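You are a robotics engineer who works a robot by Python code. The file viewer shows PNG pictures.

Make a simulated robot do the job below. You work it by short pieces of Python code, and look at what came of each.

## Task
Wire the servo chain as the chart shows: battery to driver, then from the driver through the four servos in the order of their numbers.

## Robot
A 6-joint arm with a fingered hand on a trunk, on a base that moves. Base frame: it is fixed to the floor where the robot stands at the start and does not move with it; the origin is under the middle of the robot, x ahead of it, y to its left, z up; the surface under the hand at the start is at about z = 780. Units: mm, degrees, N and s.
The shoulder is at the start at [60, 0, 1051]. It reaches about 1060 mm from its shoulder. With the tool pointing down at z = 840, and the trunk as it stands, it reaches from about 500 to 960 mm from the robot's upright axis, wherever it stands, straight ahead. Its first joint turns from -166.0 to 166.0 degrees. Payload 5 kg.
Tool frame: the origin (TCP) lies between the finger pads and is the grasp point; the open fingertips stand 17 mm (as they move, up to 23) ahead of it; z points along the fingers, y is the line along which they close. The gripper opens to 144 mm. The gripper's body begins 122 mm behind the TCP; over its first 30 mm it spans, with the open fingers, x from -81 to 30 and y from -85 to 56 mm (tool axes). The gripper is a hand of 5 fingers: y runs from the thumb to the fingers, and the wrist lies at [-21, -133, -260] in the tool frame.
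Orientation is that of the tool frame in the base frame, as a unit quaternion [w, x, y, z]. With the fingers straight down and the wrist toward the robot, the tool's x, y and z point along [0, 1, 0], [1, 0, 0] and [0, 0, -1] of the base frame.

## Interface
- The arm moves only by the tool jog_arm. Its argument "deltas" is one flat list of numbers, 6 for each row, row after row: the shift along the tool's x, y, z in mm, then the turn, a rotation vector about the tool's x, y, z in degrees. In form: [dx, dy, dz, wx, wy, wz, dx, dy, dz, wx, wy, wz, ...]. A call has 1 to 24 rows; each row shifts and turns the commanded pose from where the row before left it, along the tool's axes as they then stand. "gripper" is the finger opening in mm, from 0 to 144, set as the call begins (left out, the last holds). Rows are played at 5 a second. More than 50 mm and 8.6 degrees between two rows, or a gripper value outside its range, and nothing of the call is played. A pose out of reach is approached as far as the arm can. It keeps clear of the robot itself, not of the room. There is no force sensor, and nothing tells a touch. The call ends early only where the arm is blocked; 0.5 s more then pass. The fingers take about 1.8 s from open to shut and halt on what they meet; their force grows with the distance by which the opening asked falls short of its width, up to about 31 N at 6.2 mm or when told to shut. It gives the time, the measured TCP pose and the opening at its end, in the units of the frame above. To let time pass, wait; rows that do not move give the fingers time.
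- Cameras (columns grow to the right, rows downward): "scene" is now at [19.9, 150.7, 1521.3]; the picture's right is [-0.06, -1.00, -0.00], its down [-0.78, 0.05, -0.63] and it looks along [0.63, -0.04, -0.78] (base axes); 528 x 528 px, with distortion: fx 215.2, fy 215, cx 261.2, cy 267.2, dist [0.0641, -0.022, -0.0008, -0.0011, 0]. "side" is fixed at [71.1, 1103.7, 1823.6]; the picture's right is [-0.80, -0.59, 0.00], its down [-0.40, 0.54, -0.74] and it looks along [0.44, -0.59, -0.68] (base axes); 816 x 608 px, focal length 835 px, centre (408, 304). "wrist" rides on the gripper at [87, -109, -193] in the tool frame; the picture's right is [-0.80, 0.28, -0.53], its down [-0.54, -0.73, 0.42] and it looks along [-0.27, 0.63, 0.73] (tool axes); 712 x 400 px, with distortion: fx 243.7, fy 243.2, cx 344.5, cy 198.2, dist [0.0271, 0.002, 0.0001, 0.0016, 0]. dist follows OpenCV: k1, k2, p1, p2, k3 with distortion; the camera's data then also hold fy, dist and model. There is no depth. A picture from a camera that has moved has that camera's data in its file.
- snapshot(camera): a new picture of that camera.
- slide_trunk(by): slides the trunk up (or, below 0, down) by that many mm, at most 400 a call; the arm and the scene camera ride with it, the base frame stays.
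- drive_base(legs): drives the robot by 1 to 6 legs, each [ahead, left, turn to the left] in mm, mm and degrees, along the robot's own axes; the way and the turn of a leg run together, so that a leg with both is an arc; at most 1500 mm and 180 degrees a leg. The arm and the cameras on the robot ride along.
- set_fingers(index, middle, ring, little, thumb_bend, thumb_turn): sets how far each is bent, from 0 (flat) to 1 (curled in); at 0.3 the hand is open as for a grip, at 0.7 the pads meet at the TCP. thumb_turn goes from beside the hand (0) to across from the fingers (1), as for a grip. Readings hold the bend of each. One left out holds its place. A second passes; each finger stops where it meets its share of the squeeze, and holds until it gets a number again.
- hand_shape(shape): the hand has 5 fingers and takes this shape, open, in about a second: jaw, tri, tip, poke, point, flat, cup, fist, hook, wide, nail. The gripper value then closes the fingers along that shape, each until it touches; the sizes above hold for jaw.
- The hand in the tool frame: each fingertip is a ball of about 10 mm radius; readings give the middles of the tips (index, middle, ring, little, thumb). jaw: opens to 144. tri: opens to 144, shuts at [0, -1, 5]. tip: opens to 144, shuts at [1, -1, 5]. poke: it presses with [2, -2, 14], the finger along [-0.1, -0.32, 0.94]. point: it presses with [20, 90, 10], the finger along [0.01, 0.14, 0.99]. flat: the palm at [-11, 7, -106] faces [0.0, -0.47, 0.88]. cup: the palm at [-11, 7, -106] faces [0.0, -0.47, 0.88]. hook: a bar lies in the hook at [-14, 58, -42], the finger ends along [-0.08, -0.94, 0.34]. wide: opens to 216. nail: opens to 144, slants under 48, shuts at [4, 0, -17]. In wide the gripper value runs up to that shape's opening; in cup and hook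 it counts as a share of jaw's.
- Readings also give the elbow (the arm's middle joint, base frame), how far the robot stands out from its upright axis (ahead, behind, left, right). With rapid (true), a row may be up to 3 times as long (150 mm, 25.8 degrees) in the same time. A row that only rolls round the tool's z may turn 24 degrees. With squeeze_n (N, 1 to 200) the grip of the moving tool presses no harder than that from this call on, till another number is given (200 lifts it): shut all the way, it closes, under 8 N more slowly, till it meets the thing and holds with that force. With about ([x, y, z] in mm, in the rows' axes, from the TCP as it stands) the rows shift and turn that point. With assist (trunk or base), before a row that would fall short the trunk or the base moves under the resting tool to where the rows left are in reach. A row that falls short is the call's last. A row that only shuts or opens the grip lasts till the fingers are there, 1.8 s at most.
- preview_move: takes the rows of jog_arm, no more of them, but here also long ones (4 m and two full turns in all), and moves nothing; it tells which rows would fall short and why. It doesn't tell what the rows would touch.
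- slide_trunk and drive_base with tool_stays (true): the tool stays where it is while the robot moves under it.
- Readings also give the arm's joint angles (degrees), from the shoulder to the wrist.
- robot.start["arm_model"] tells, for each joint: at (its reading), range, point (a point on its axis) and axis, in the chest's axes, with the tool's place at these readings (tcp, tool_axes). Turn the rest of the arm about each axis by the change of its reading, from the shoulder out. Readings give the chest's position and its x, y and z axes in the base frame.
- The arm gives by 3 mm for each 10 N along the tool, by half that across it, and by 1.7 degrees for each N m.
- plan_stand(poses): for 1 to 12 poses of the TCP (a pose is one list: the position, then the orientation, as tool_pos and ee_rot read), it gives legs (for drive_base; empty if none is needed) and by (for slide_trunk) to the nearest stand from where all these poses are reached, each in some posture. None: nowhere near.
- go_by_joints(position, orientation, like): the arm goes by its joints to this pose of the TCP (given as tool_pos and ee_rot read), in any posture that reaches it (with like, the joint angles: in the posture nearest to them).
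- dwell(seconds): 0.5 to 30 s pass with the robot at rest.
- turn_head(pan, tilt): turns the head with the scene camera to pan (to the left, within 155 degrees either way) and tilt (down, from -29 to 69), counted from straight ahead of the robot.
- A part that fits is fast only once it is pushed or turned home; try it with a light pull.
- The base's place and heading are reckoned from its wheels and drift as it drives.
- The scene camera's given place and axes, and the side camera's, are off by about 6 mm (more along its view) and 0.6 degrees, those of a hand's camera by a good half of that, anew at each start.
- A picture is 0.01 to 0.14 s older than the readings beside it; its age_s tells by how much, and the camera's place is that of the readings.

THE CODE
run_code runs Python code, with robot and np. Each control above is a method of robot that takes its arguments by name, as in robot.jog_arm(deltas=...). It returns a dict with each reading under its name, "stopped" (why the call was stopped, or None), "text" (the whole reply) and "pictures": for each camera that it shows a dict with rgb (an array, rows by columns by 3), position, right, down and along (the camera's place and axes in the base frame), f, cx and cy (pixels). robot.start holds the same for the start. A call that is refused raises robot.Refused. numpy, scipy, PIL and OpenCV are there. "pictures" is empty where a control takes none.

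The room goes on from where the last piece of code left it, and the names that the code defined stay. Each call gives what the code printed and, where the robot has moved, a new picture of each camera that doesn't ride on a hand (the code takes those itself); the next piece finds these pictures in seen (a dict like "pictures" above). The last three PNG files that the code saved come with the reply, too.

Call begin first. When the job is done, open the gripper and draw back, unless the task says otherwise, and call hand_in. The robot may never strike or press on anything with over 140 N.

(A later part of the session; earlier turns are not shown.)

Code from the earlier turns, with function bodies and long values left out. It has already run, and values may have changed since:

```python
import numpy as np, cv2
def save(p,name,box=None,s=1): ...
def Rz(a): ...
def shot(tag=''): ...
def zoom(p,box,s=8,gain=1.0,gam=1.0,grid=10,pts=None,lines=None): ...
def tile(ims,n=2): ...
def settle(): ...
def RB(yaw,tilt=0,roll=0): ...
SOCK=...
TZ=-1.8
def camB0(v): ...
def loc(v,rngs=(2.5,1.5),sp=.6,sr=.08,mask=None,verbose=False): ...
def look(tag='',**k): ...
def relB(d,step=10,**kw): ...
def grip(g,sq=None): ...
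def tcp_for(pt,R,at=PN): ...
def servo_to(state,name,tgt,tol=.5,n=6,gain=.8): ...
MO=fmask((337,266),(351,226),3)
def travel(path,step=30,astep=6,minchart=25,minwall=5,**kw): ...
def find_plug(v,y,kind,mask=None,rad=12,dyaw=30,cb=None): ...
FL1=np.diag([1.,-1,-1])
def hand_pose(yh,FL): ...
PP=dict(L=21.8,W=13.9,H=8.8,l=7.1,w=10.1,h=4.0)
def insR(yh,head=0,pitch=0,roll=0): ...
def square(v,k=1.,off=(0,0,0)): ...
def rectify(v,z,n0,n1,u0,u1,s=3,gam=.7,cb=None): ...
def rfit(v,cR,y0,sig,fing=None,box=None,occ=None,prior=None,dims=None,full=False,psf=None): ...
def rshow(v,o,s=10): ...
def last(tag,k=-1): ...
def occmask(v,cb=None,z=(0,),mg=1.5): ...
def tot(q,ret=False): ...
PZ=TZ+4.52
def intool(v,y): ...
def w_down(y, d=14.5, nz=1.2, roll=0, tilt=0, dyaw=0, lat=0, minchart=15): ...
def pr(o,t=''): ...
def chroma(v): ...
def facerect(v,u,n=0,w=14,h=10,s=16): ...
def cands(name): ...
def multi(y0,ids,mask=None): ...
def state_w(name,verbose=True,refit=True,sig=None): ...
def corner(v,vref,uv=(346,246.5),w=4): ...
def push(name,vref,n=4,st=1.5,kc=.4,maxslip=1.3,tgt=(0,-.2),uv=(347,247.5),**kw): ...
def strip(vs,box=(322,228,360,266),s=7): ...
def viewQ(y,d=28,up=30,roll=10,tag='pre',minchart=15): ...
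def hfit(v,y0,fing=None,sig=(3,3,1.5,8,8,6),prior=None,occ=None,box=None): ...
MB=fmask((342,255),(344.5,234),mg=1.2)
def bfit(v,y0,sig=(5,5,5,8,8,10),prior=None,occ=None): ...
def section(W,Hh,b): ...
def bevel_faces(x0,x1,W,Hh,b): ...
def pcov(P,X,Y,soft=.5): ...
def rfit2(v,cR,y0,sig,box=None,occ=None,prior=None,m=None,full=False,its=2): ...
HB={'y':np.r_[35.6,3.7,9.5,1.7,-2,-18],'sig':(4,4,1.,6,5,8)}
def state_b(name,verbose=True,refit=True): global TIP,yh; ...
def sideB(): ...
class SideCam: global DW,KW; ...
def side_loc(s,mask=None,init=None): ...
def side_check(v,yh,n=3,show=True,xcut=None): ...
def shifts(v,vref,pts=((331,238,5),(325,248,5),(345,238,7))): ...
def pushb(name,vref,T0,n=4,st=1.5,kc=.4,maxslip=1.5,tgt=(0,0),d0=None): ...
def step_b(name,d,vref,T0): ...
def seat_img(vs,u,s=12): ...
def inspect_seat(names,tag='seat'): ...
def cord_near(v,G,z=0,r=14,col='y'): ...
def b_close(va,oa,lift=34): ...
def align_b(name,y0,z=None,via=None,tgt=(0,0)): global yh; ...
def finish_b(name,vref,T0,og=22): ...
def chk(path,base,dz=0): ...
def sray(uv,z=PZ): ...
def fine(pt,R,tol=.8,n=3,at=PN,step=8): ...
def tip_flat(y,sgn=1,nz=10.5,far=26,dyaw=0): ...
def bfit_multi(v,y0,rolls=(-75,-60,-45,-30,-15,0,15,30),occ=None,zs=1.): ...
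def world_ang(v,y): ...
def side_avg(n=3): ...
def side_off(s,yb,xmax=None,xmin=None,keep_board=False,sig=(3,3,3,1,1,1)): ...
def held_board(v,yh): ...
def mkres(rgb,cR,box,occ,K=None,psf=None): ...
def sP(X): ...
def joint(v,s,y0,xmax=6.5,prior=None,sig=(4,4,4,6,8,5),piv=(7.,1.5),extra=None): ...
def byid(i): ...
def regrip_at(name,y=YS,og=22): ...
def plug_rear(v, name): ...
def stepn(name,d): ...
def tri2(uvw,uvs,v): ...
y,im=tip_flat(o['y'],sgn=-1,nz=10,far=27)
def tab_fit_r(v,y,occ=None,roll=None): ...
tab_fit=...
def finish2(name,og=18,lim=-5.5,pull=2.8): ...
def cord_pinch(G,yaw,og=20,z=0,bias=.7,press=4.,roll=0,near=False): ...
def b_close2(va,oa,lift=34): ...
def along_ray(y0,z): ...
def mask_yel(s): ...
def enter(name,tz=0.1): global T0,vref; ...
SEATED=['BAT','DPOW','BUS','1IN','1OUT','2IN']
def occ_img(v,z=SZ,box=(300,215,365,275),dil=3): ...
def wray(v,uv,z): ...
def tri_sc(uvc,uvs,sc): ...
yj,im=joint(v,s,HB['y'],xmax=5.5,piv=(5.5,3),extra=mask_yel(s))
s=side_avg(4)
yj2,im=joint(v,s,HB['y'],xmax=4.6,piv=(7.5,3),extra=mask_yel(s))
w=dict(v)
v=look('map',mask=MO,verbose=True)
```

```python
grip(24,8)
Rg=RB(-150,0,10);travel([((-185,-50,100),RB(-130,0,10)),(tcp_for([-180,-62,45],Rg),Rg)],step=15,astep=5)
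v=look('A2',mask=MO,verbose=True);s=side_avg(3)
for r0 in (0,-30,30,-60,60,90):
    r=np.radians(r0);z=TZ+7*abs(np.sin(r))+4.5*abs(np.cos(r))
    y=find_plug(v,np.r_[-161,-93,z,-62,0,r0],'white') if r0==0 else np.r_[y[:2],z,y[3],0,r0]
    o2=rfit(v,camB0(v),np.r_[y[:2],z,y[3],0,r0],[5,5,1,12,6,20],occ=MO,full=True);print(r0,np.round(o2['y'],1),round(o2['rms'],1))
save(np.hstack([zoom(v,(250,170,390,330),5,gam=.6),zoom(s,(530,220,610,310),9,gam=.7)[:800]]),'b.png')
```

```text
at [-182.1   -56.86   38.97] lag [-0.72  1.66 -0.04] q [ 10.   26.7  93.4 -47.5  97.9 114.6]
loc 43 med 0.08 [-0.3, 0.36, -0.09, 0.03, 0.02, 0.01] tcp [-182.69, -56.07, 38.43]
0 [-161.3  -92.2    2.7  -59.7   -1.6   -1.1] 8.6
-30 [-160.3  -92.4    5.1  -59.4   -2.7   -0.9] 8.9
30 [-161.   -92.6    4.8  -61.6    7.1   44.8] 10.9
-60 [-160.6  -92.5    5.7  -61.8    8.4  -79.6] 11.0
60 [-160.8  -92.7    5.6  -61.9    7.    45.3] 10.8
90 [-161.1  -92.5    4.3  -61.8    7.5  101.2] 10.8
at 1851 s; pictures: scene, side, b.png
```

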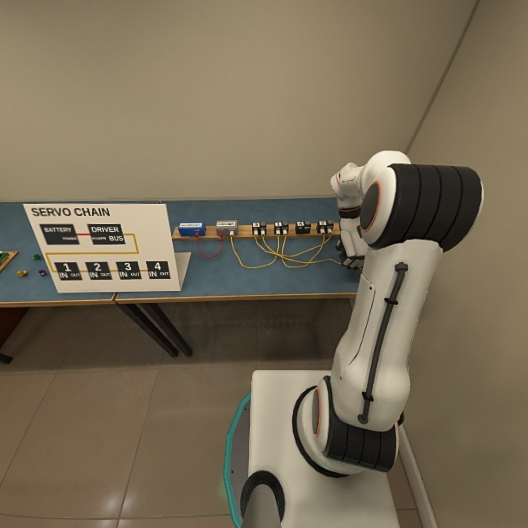

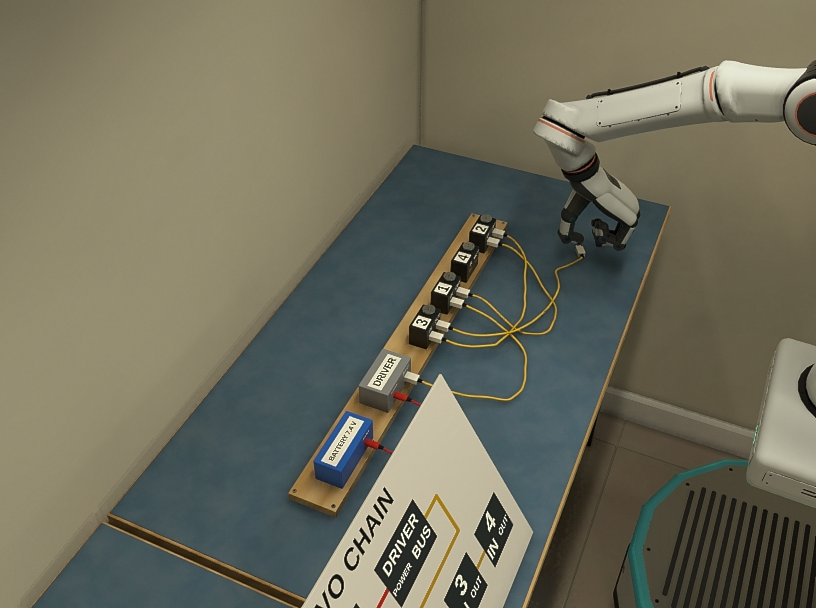

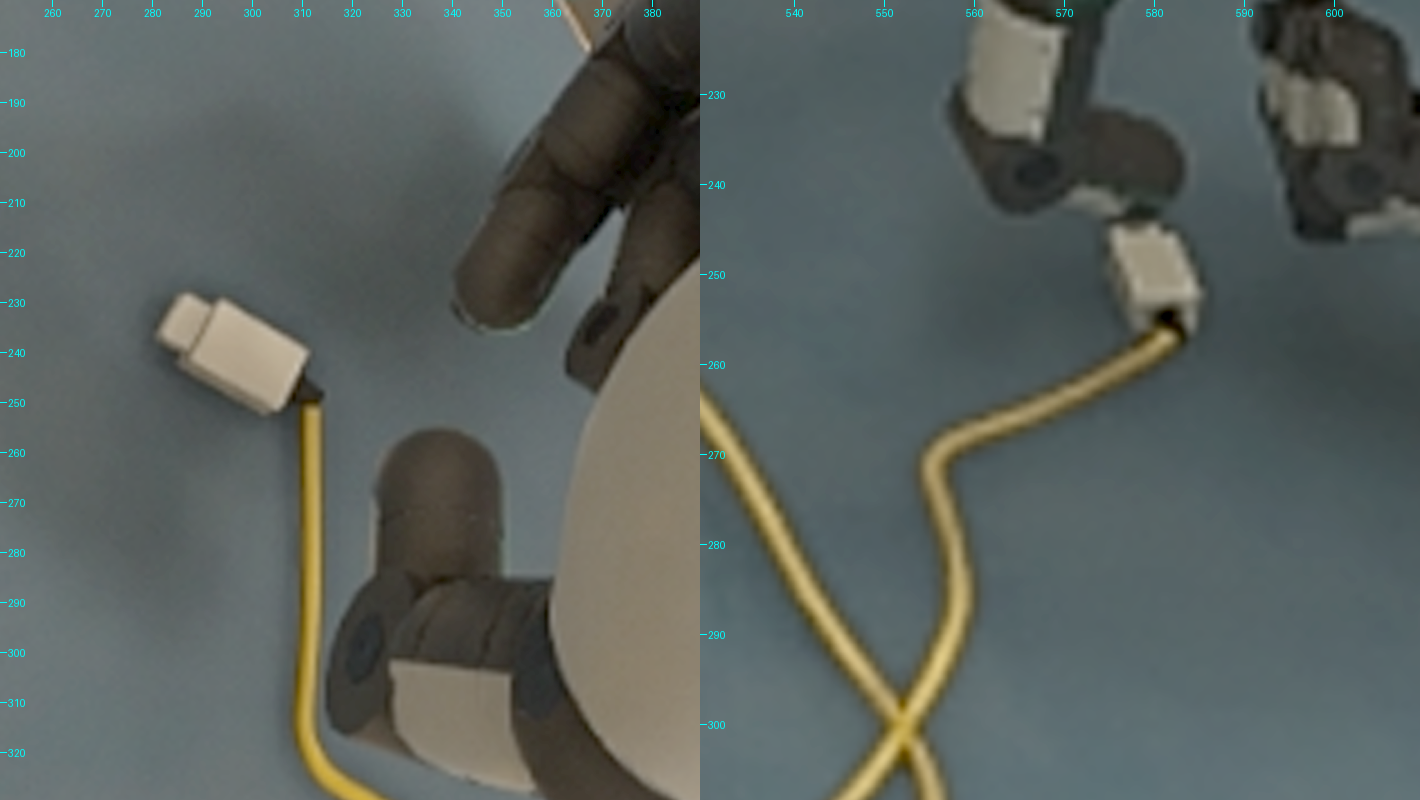

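```python
grip(32,8)
o=tab_fit(v,np.r_[-161.3,-92.2,PZ,-59.7,0,0])
va,oa=w_down(o['y'],d=27.8,nz=1.3,roll=7,dyaw=0)
save(zoom(va,(270,190,390,310),7,gam=.6),'b.png')
```

```text
at [-177.78  -62.33   11.37] lag [-1.07  2.46 -0.62] q [  9.7  31.1  91.6 -49.   97.6 116.2]
nail [-175.26  -67.73    2.31] lag [1.09 1.93 3.27] plug [-161.69  -92.08    2.72  -59.94] rms 4.8 in tool [31.5   1.    6.63  0.04  0.37 -6.58]
at 1861 s; pictures: scene, side, b.png
```

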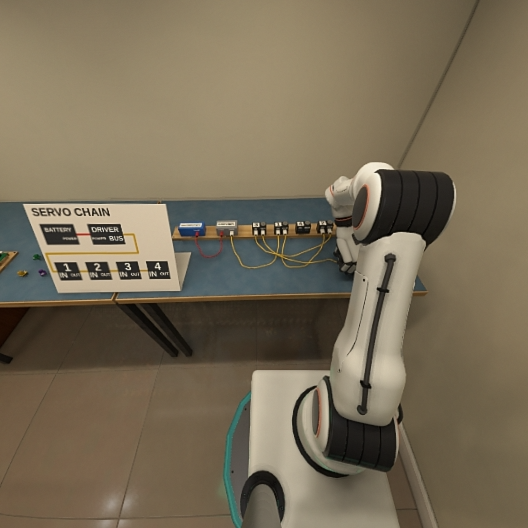

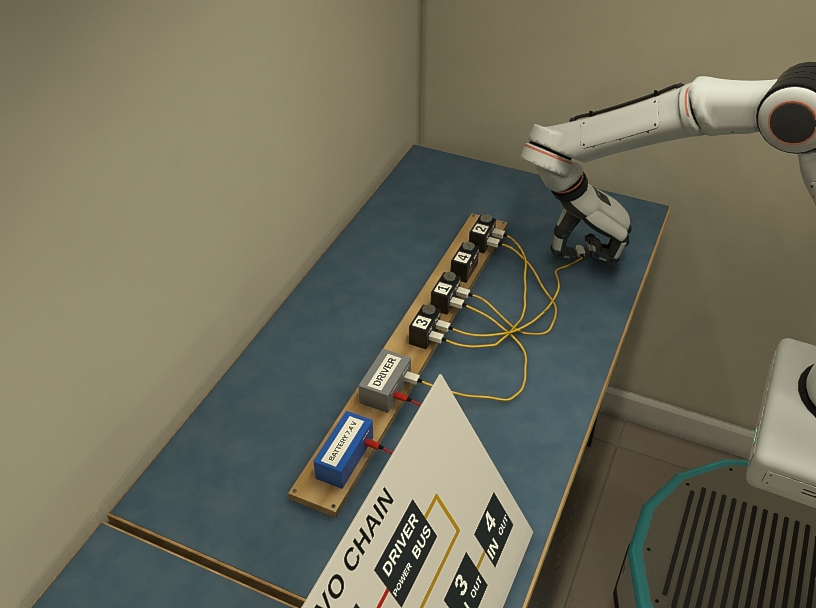

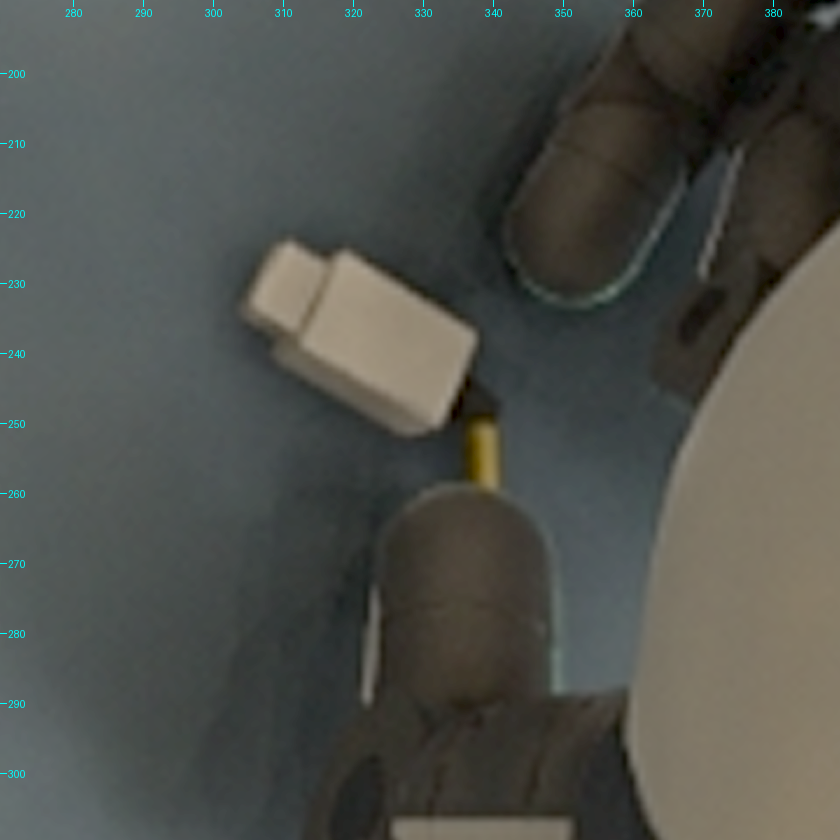

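```python
y=oa['y'];dv=Rz(y[3])@np.array([1.,0,0]);lv=Rz(y[3])@np.array([0,1.,0])
relB([0,0,20],step=5);settle()
Rg=RB(y[3]-90-5,0,0);G=y[:3]-dv*3+lv*1
travel([(tcp_for([G[0],G[1],22],Rg),Rg)],step=6,astep=3);fine([G[0],G[1],3.5],Rg,tol=.9,n=2);ims=[zoom(shot('nudge'),(290,195,390,295),5,gam=.6)]
for d in (12,7):
    relB(-lv*d,step=3);settle();ims.append(zoom(shot('nudge'),(290,195,390,295),5,gam=.6))
relB(lv*4,step=3);relB(lv*4+[0,0,22],step=5);settle()
save(tile(ims,3),'b.png')
v,o=viewQ(np.r_[(y[:3]-lv*9)[:2],PZ,y[3]-25,0,0],roll=10);save(zoom(v,(260,190,380,310),7,gam=.6),'c.png')
```

```text
at [-167.5   -80.6    14.57] lag [-3.16  5.25 -1.43] q [  9.9  39.1  80.  -57.6 112.2 112.1]
at [-173.99  -54.97   24.87] lag [-1.74  4.01  0.86] q [ 12.4  32.7  86.3 -41.5 105.1 130.4]
 roll 0 inl 80 of 98 med 0.15 [-169.47  -93.89    2.72  -75.62   -0.26    0.12]
 roll 90 inl 27 of 56 med 0.35 [-170.01  -95.84    5.15  -77.02   -0.07   91.39]
[-169.43  -93.95    2.72  -75.54   -0.     -0.01] rms 6.2
at 1876 s; pictures: scene, side, b.png, c.png
```

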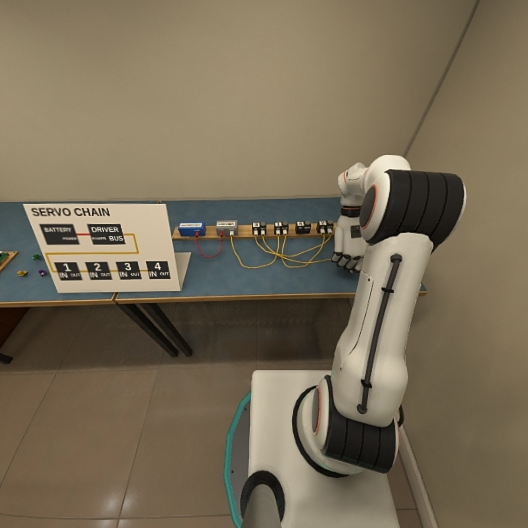

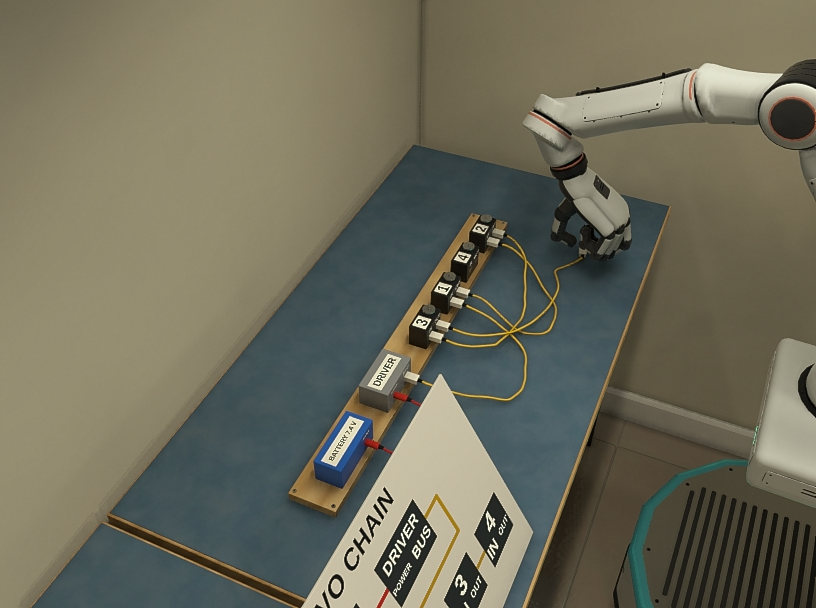

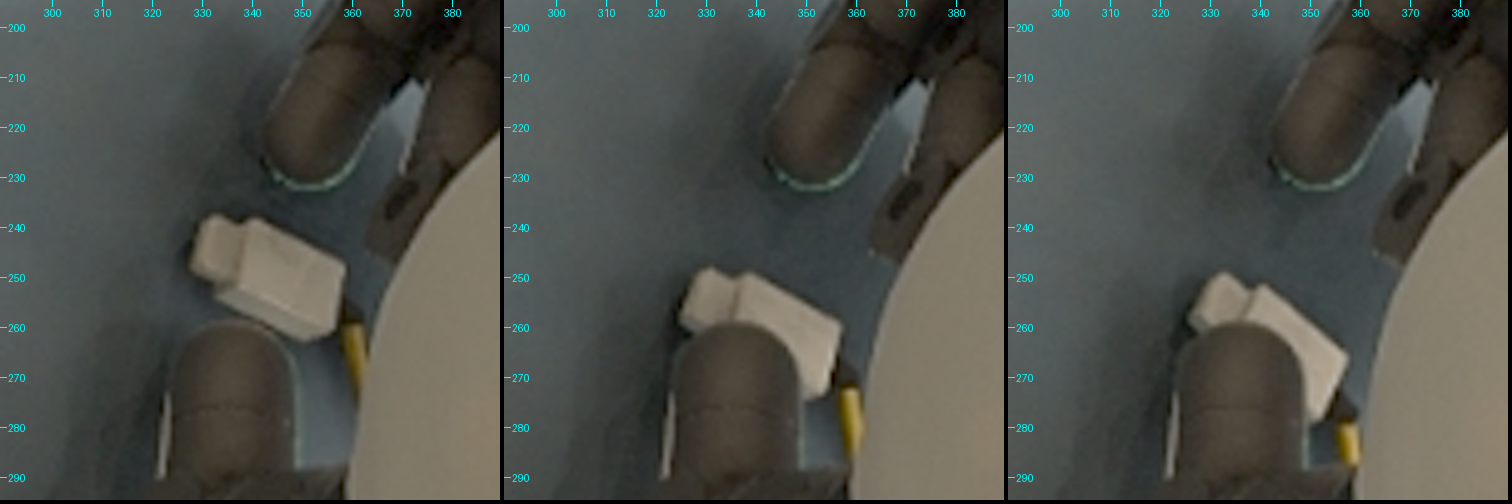

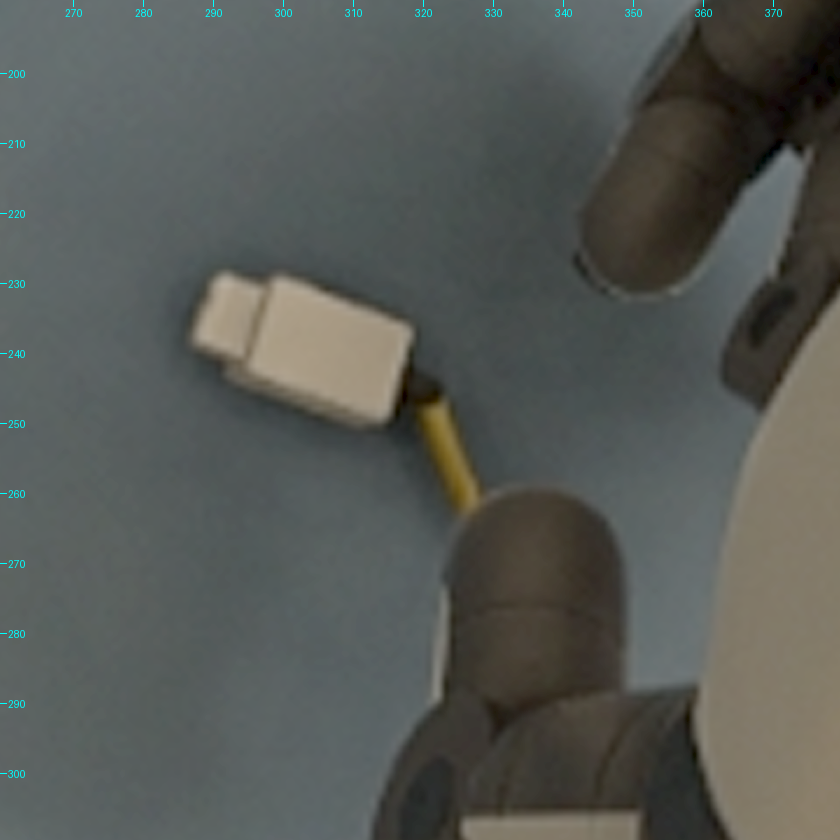

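```python
grip(28,8)
va,oa=w_down(o['y'],d=28.3,nz=1.3,roll=8,dyaw=-5)
vb,vc,oc=b_close2(va,oa,lift=30)
save(tile([zoom(x,(285,205,375,295),6,gam=.6) for x in (va,vb,vc)],3),'b.png')
```

```text
at [-177.1   -59.71   11.47] lag [-0.33  3.13 -0.52] q [ 12.   34.2  86.3 -43.9 105.  127.3]
nail [-175.59  -64.98    2.9 ] lag [-1.58  1.93  3.21] plug [-167.91  -92.95    2.72  -75.28] rms 4.7 in tool [32.16  3.31  5.99  4.66  0.96 -7.73]
shut [34.6, 1.4, 7.5, 1.6, -3.4, -9.9] rms 5.0 fing [] gap 0.3
lift [34.9, 1.5, 7.6, 2.8, -6.5, -9.4] rms 4.3 fing [] gap 0.3
at 1891 s; pictures: scene, side, b.png
```

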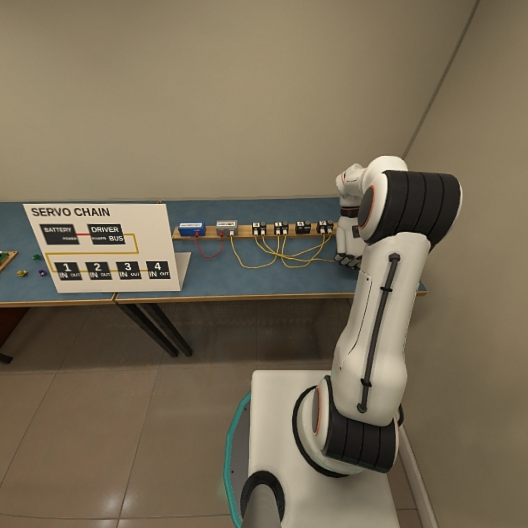

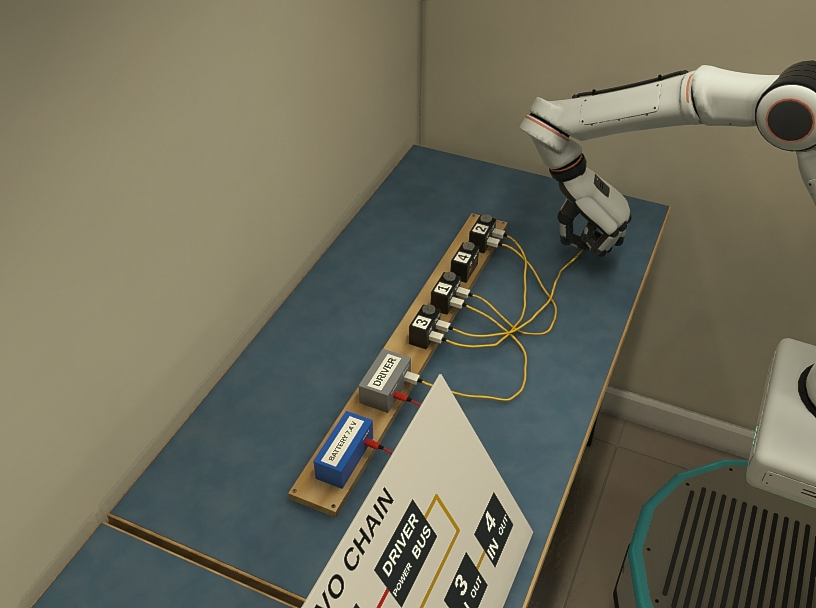

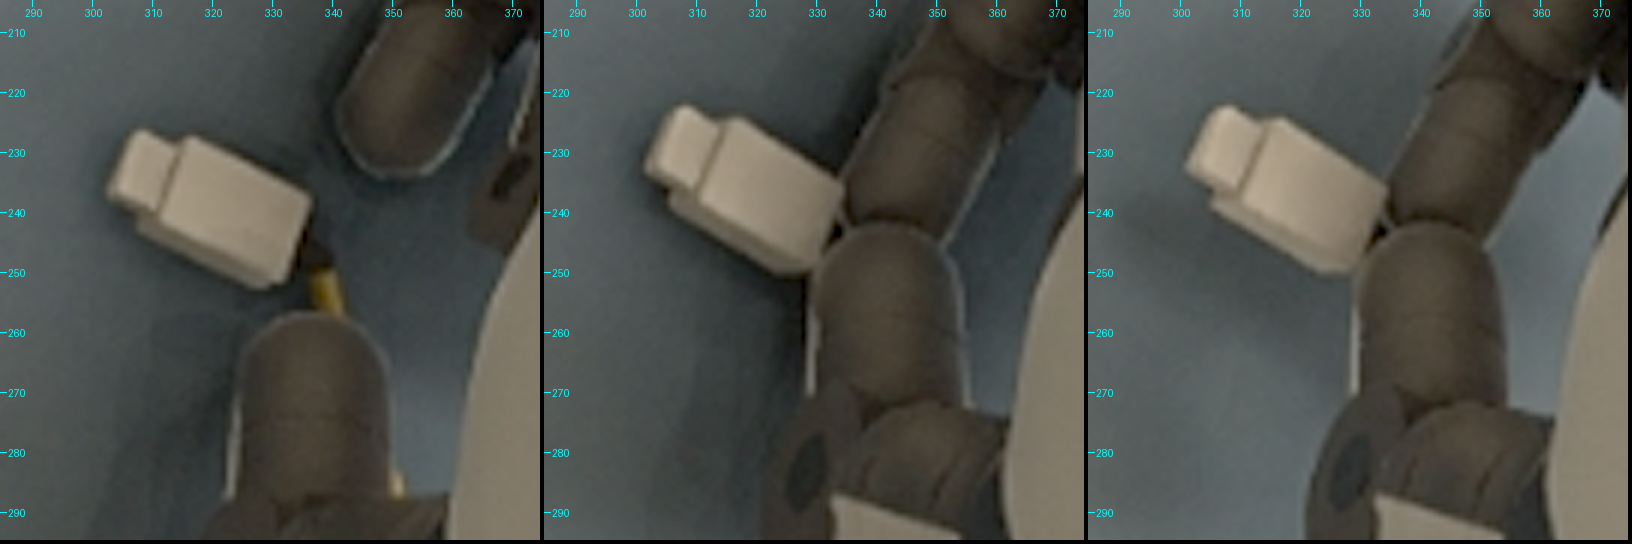

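```python
y0=along_ray(oc['y'],7.5);y0[4]=-4;yh=y0
HB.update(y=y0.copy(),prior=y0.copy(),sig=(4,4,.15,6,5,8))
R=insR(yh,0,0,10);Fh,Rh=hand_pose(yh,FL1);T=Fh+Rh[:,0]*PP['l']
travel([((-165,-30,52),RB(-150,0,9)),((-135,30,56),RB(-120,0,11)),(tcp_for([-55,85,52],R,T),R),(tcp_for([-36,94,42],R,T),R)],step=6,astep=2)
v,e=state_b('4IN');s=side_avg(4)
yj,im=joint(v,s,HB['y'],xmax=4.6,piv=(7,3),extra=mask_yel(s));print(np.round(held_board(v,yj),1));save(im,'b.png');save(v,'c.png',s=1.5)
```

```text
at [-79.34  97.41  36.97] lag [-1.05  1.55 -0.33] q [ -3.4  30.5  86.1 -42.3  83.   75.9]
671 tip [-36.5, 1.4, 5.4] ypr [-1.5, 0.7, 8.1] yh [35.1, 1.5, 7.5, 1.2, -4.0, -11.3] tcp [-79.5, 3.4, 0.9] rms 5.8 lag [-1.1, 1.5, -0.3]
joint [36.5, 3.5, 10.9, 3.3, -7.7, -15.0] sd [0.1, 0.2, 0.2, 1.1, 1.4, 1.6] rms [6.  6.5] pivot z 7.5
[-42.2  97.3  44.4  -0.7  -3.4   4.5]
at 1902 s; pictures: scene, side, b.png, c.png
```

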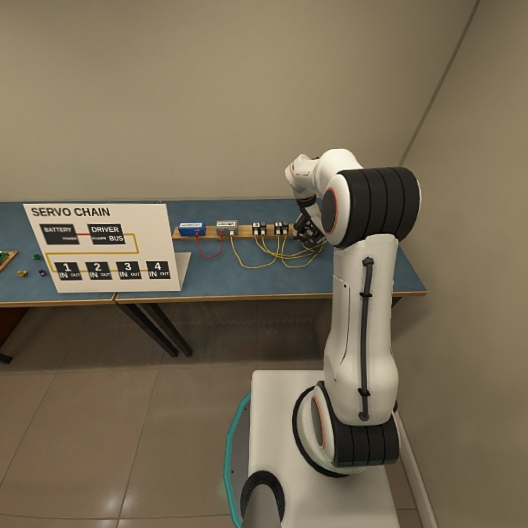

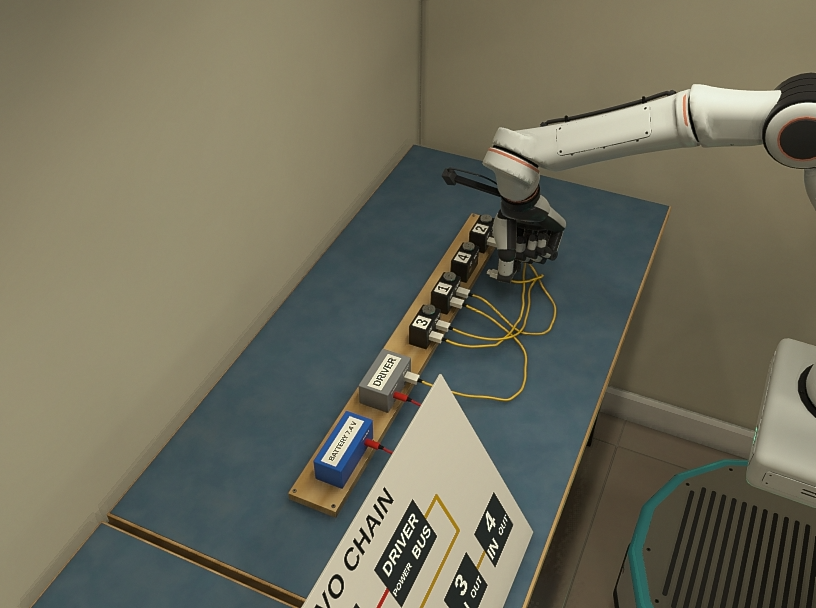

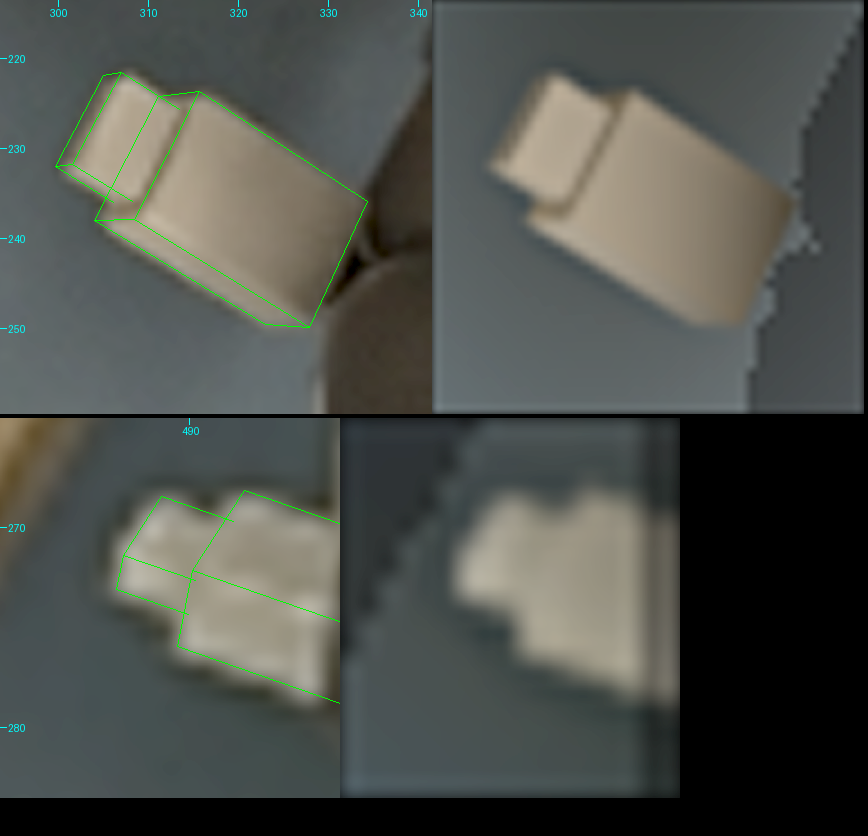

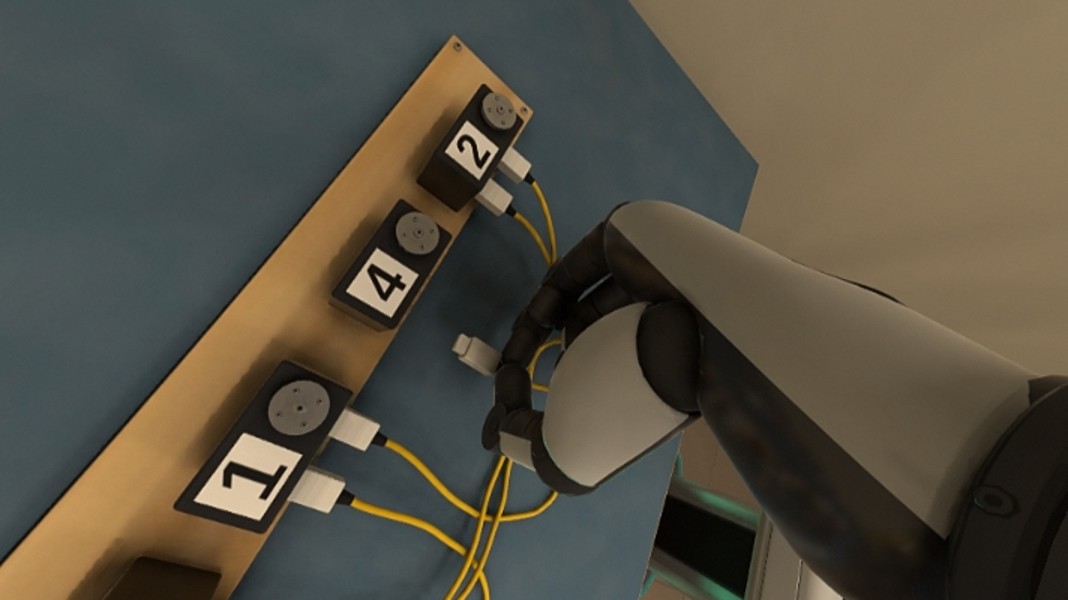

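```python
HB.update(y=yj.copy(),prior=yj.copy(),sig=(3,3,.1,5,1.5,2))
v,e=state_b('4IN');square(v,off=(0,0,3))
v,e=servo_to(state_b,'4IN',[-26,0,.3],tol=.9,n=2)
s=side_avg(4);yj2,im=joint(v,s,HB['y'],xmax=4.6,piv=(7.5,3),extra=mask_yel(s));print(np.round(held_board(v,yj2),1));save(im,'b.png');save(zoom(s,(450,220,590,370),6,gam=.8),'c.png')
```

```text
672 tip [-35.3, 2.1, 9.3] ypr [-1.3, -1.1, 4.8] yh [36.0, 3.4, 10.9, 1.9, -5.7, -14.6] tcp [-79.5, 3.4, 0.9] rms 5.6 lag [-1.1, 1.5, -0.3]
673 tip [-34.7, 2.2, 10.2] ypr [-0.2, 0.4, 3.1] yh [36.0, 3.4, 10.9, 1.8, -5.4, -14.4] tcp [-79.2, 2.5, 2.7] rms 5.3 lag [-0.4, 3.9, 0.4]
674 tip [-27.6, -0.1, -1.3] ypr [0.1, -0.7, 3.5] yh [36.2, 3.4, 10.9, 2.4, -6.3, -14.0] tcp [-72.2, 0.1, -8.9] rms 4.8 lag [-1.1, 4.2, -1.6]
675 tip [-25.8, 0.3, -0.3] ypr [0.0, -0.7, 3.4] yh [36.2, 3.4, 10.9, 2.3, -6.3, -14.1] tcp [-70.3, 0.5, -8.0] rms 4.5 lag [-2.2, 3.2, -1.8]
joint [36.6, 3.6, 11.1, 3.3, -7.6, -14.9] sd [0.2, 0.2, 0.2, 1.1, 1.6, 1.7] rms [4.7 6.5] pivot z 7.7
[-32.7  95.4  35.    0.5  -2.3   2.8]
at 1907 s; pictures: scene, side, b.png, c.png
```

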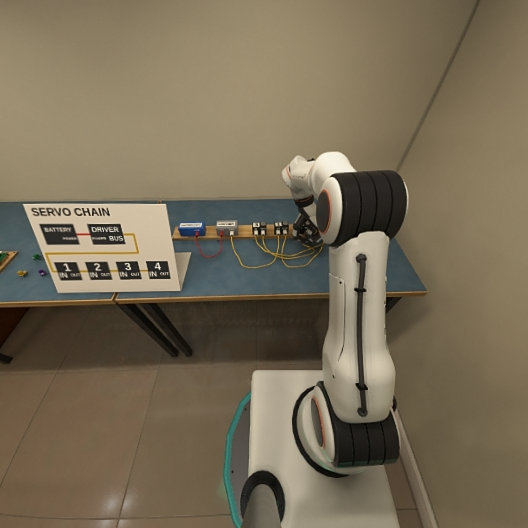

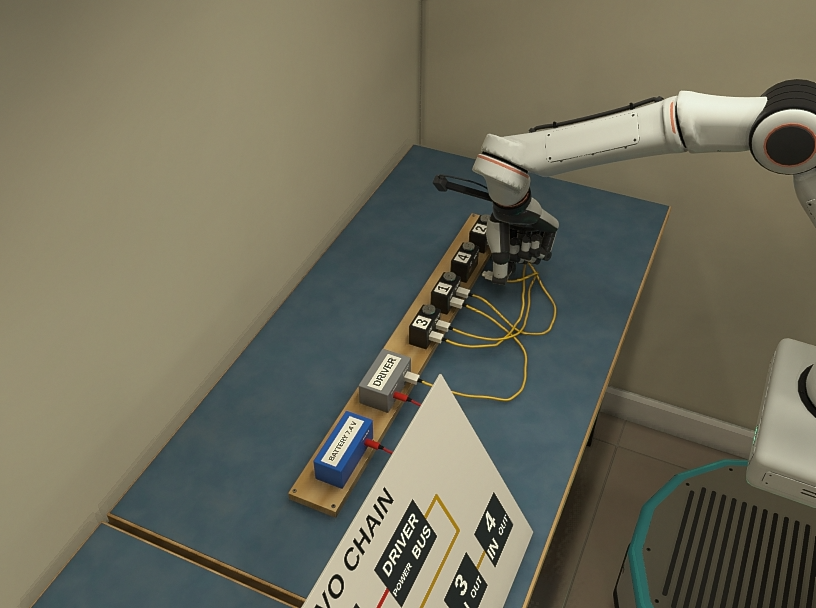

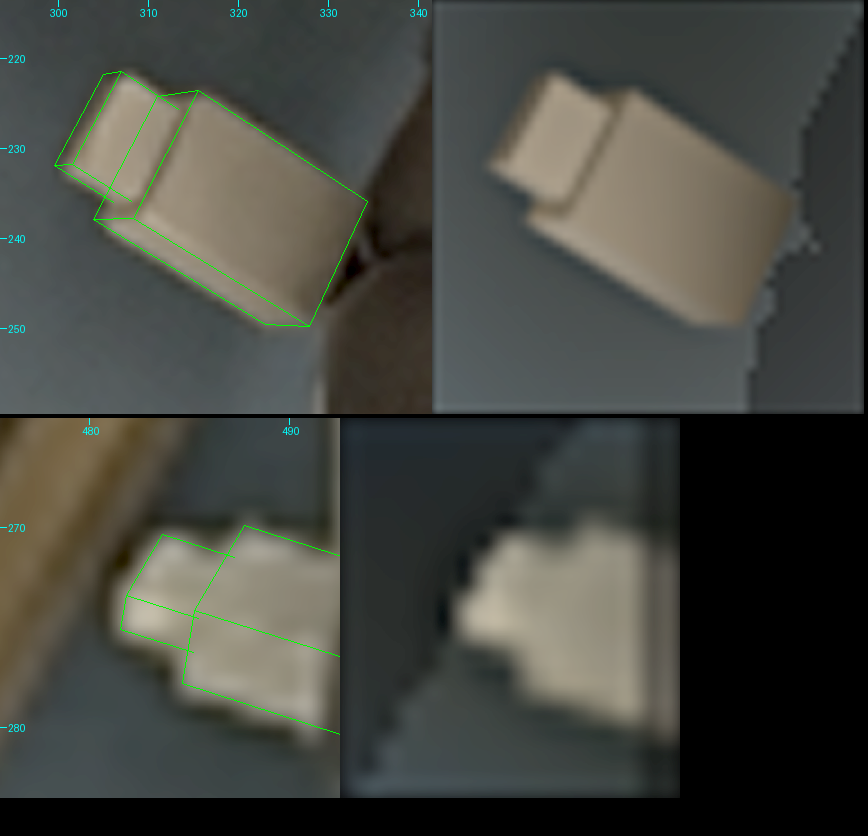

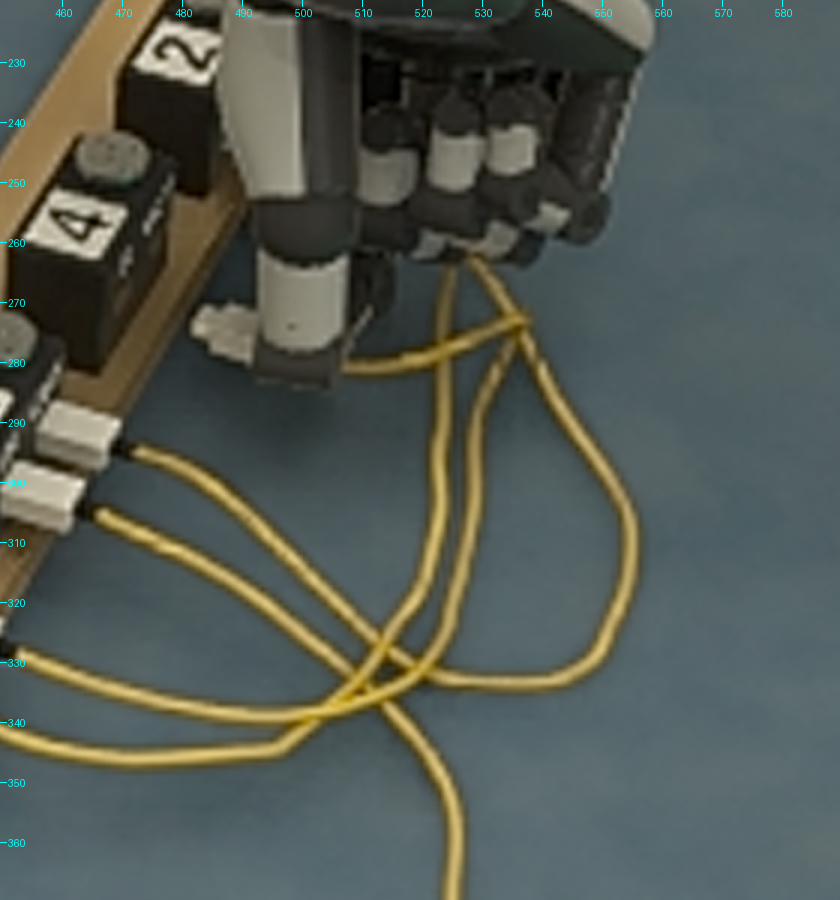

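```python
HB.update(y=(yj2+HB['y'])/2,prior=(yj2+HB['y'])/2,sig=(3,3,.1,5,1,2))
v,e=state_b('4IN');square(v,off=(0,0,.5));v,e=state_b('4IN')
save(enter('4IN'),'b.png')
```

```text
676 tip [-25.7, 0.3, -0.2] ypr [0.0, -0.8, 3.5] yh [36.2, 3.4, 11.0, 2.3, -6.3, -14.0] tcp [-70.3, 0.5, -7.9] rms 4.9 lag [-2.2, 3.2, -1.8]
677 tip [-24.5, 1.1, -0.5] ypr [0.4, 0.1, 0.7] yh [36.3, 3.4, 11.0, 2.3, -6.2, -13.7] tcp [-69.3, 0.6, -7.7] rms 4.6 lag [0.8, 3.7, -0.8]
678 tip [-24.5, 1.0, -0.5] ypr [0.5, 0.7, 1.6] yh [36.3, 3.4, 11.0, 2.2, -5.6, -12.8] tcp [-69.2, 0.6, -7.6] rms 4.6 lag [0.8, 3.7, -0.7]
679 tip [-9.4, -0.2, 0.8] ypr [0.7, 0.6, 2.1] yh [36.3, 3.4, 11.0, 2.5, -5.7, -12.3] tcp [-54.2, -0.7, -6.2] rms 4.6 lag [-2.0, 4.4, -0.6]
680 tip [-8.0, 0.4, -0.4] ypr [0.7, 0.6, 2.1] yh [36.3, 3.4, 11.0, 2.5, -5.8, -12.3] tcp [-52.8, -0.2, -7.4] rms 4.3 lag [-2.0, 4.1, -0.5]
681 tip [-8.0, 0.3, -0.4] ypr [0.7, 0.6, 2.0] yh [36.3, 3.4, 11.0, 2.5, -5.8, -12.3] tcp [-52.8, -0.2, -7.4] rms 4.6 lag [-2.0, 4.0, -0.5]
682 tip [-3.3, -0.5, -0.2] ypr [0.8, 0.2, 2.1] yh [35.3, 3.4, 11.0, 2.7, -6.1, -12.3] tcp [-47.1, -1.0, -7.4] rms 4.4 lag [-1.4, 4.3, -1.4]
683 tip [-3.1, 0.1, -0.1] ypr [0.9, 0.2, 1.2] yh [35.1, 3.4, 11.0, 2.8, -6.0, -13.2] tcp [-46.7, -0.4, -7.3] rms 4.8 lag [-1.1, 4.1, -1.2]
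684 rigid tip [-1.7 -0.5 -0.2] shift [[0.1, 0.1], [-0.1, 0.3], [-0.1, 0.1]] slip 0.1 depth -1.8 lag [-1.7  2.6 -2.2]
685 rigid tip [-0.7 -0.4 -0. ] shift [[0.1, 0.2], [0.1, 0.3], [0.0, -0.0]] slip 0.2 depth -0.9 lag [-2.6  2.3 -1.3]
686 rigid tip [-0.2 -0.1  0.6] shift [[0.2, 0.2], [0.1, 0.3], [0.0, 0.0]] slip 0.2 depth -0.4 lag [-3.4  2.4 -2. ]
687 rigid tip [ 1.9 -0.4 -0.3] shift [[0.5, 1.2], [0.8, 0.8], [0.0, 0.1]] slip 1.0 depth 0.9 lag [-2.6  3.3 -0.7]
688 rigid tip [ 2.6 -0.2  0. ] shift [[0.5, 1.2], [0.8, 0.7], [0.0, 0.1]] slip 1.0 depth 1.6 lag [-3.9  4.2 -1.2]
689 rigid tip [ 4.5 -0.1 -0.7] shift [[0.3, 0.4], [0.8, 0.7], [0.1, 0.1]] slip 0.7 depth 3.8 lag [-2.5  3.4 -2.4]
690 rigid tip [5.6 0.1 0. ] shift [[0.4, 0.4], [0.8, 0.8], [0.1, 0.1]] slip 0.8 depth 4.9 lag [-2.5  3.1 -0.2]
at 1922 s; pictures: scene, side, b.png
```

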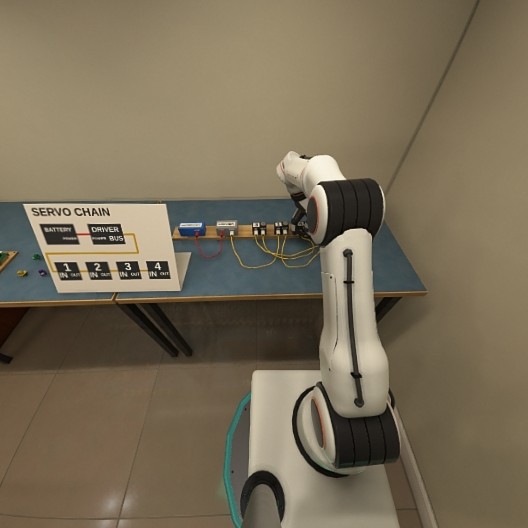

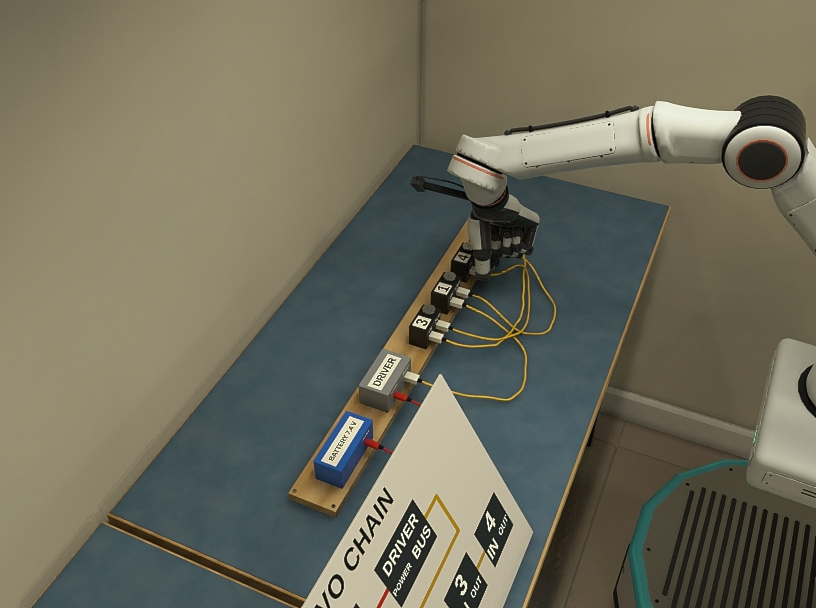

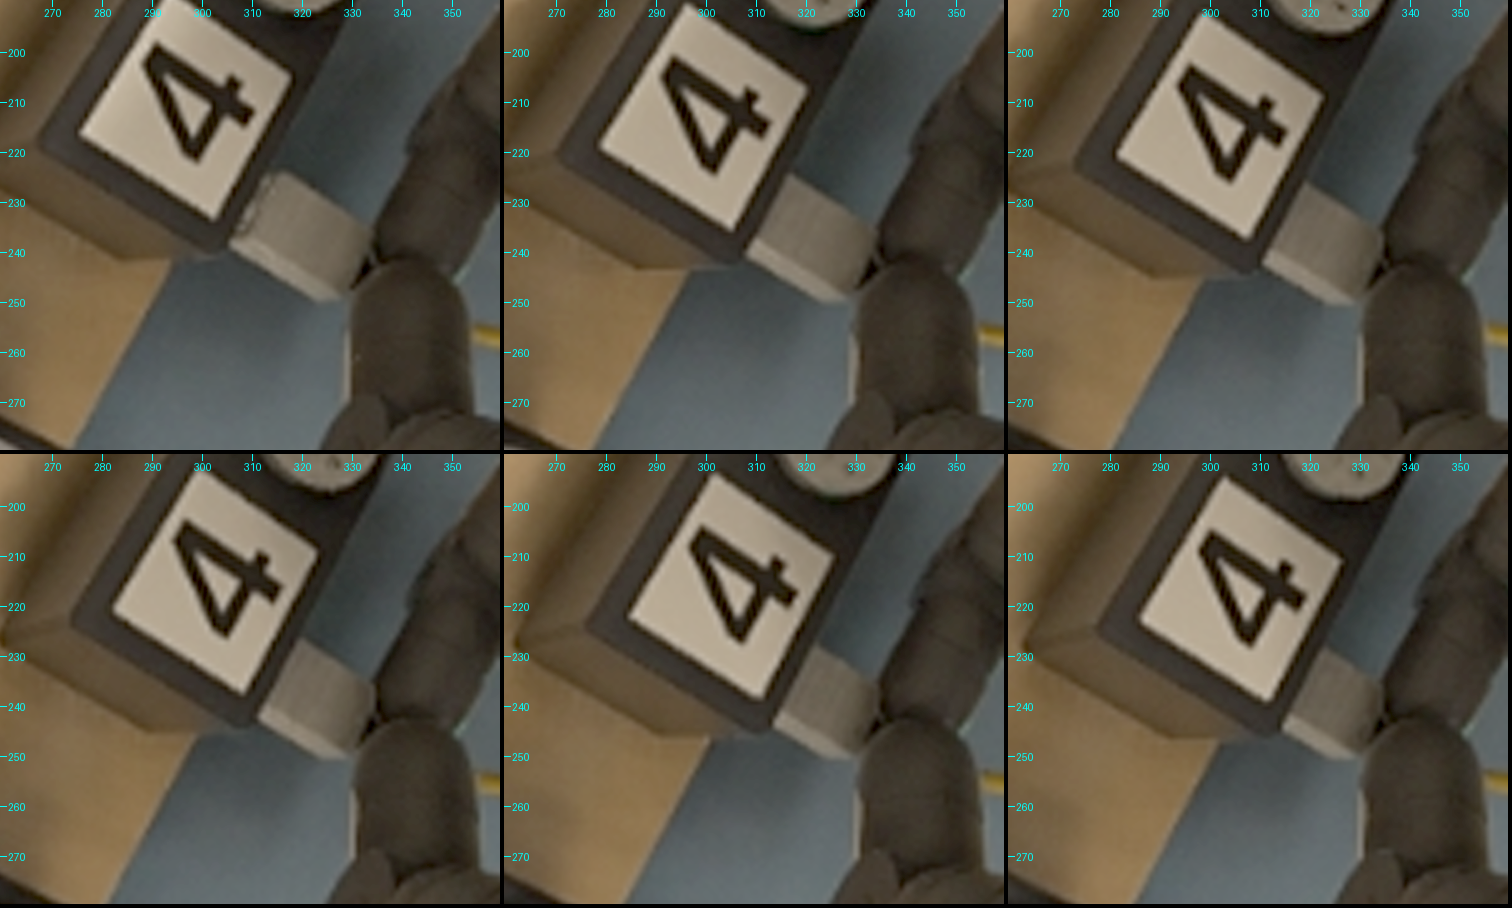

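```python
vs=finish2('4IN',og=22,lim=-5.8,pull=3.2);SEATED.append('4IN')
save(zoom(vs[-1],(240,150,420,330),4.5,gam=.6),'a.png')
v=inspect_seat(['4IN']);print([(n,round(plug_rear(v,n),1)) for n in ('2OUT','2IN','4IN','1OUT','1IN')])
save(np.hstack([seat_img([v],SOCK[n],12) for n in ('1OUT','4IN','2IN')]),'b.png');save(v,'c.png',s=1.8)
```

```text
691 tcp [-36.9  -0.1  -7.5] rear -22.7 lag [-4.   3.4 -2.3]
692 tcp [-36.4   0.   -7.4] rear -22.7 lag [-5.2  3.6 -2.2]
693 tcp [-35.5   0.1  -7. ] rear -22.7 lag [-5.6  3.9 -2.1]
694 tcp [-35.1   0.1  -6.8] rear -22.7 lag [-6.8  3.9 -2. ]
695 tcp [-35.3   0.2  -6.4] rear -22.9 lag [-4.5  3.6 -0.9]
696 tcp [-35.8   0.2  -6.5] rear -23.0 lag [-2.7  3.8 -0.9]
697 tcp [-36.1   0.2  -6.5] rear -22.8 lag [-1.1  2.5 -0.9]
698 tcp [-36.5   0.3  -6.5] rear -22.9 lag [-0.1  2.6 -0.8]
699 tcp [-37.2   0.5  -7. ] rear -22.7 lag [-0.4  4.9 -2. ]
700 tcp [-38.4   1.   -6.5] rear -23.2 lag [ 0.3  5.1 -1.8]
701 tcp [-37.9   1.   -6.6] rear -23.0 lag [-1.2  5.1 -1.8]
702 tcp [-36.9   0.7  -7.6] rear -22.5 lag [-2.7  4.5 -1.4]
703 tcp [-36.1   0.5  -6.7] rear -22.8 lag [-4.3  4.  -1.3]
704 tcp [-35.4   0.1  -5.6] rear -23.3 lag [-6.4  4.5 -0.2]
rear -23.200000000000102
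at [32.43 39.86 97.67] lag [-2.57  4.86 -2.33] q [  8.7  34.3  72.8  -3.8  55.8 -38.5]
loc 826 med 0.44 [0.95, -0.09, -0.5, 0.03, 0.12, 0.11] tcp [33.33, 40.1, 96.97]
[('2OUT', np.float64(-22.7)), ('2IN', np.float64(-22.7)), ('4IN', np.float64(-22.6)), ('1OUT', np.float64(-22.6)), ('1IN', np.float64(-22.5))]
at 1948 s; pictures: scene, side, a.png, b.png, c.png
```

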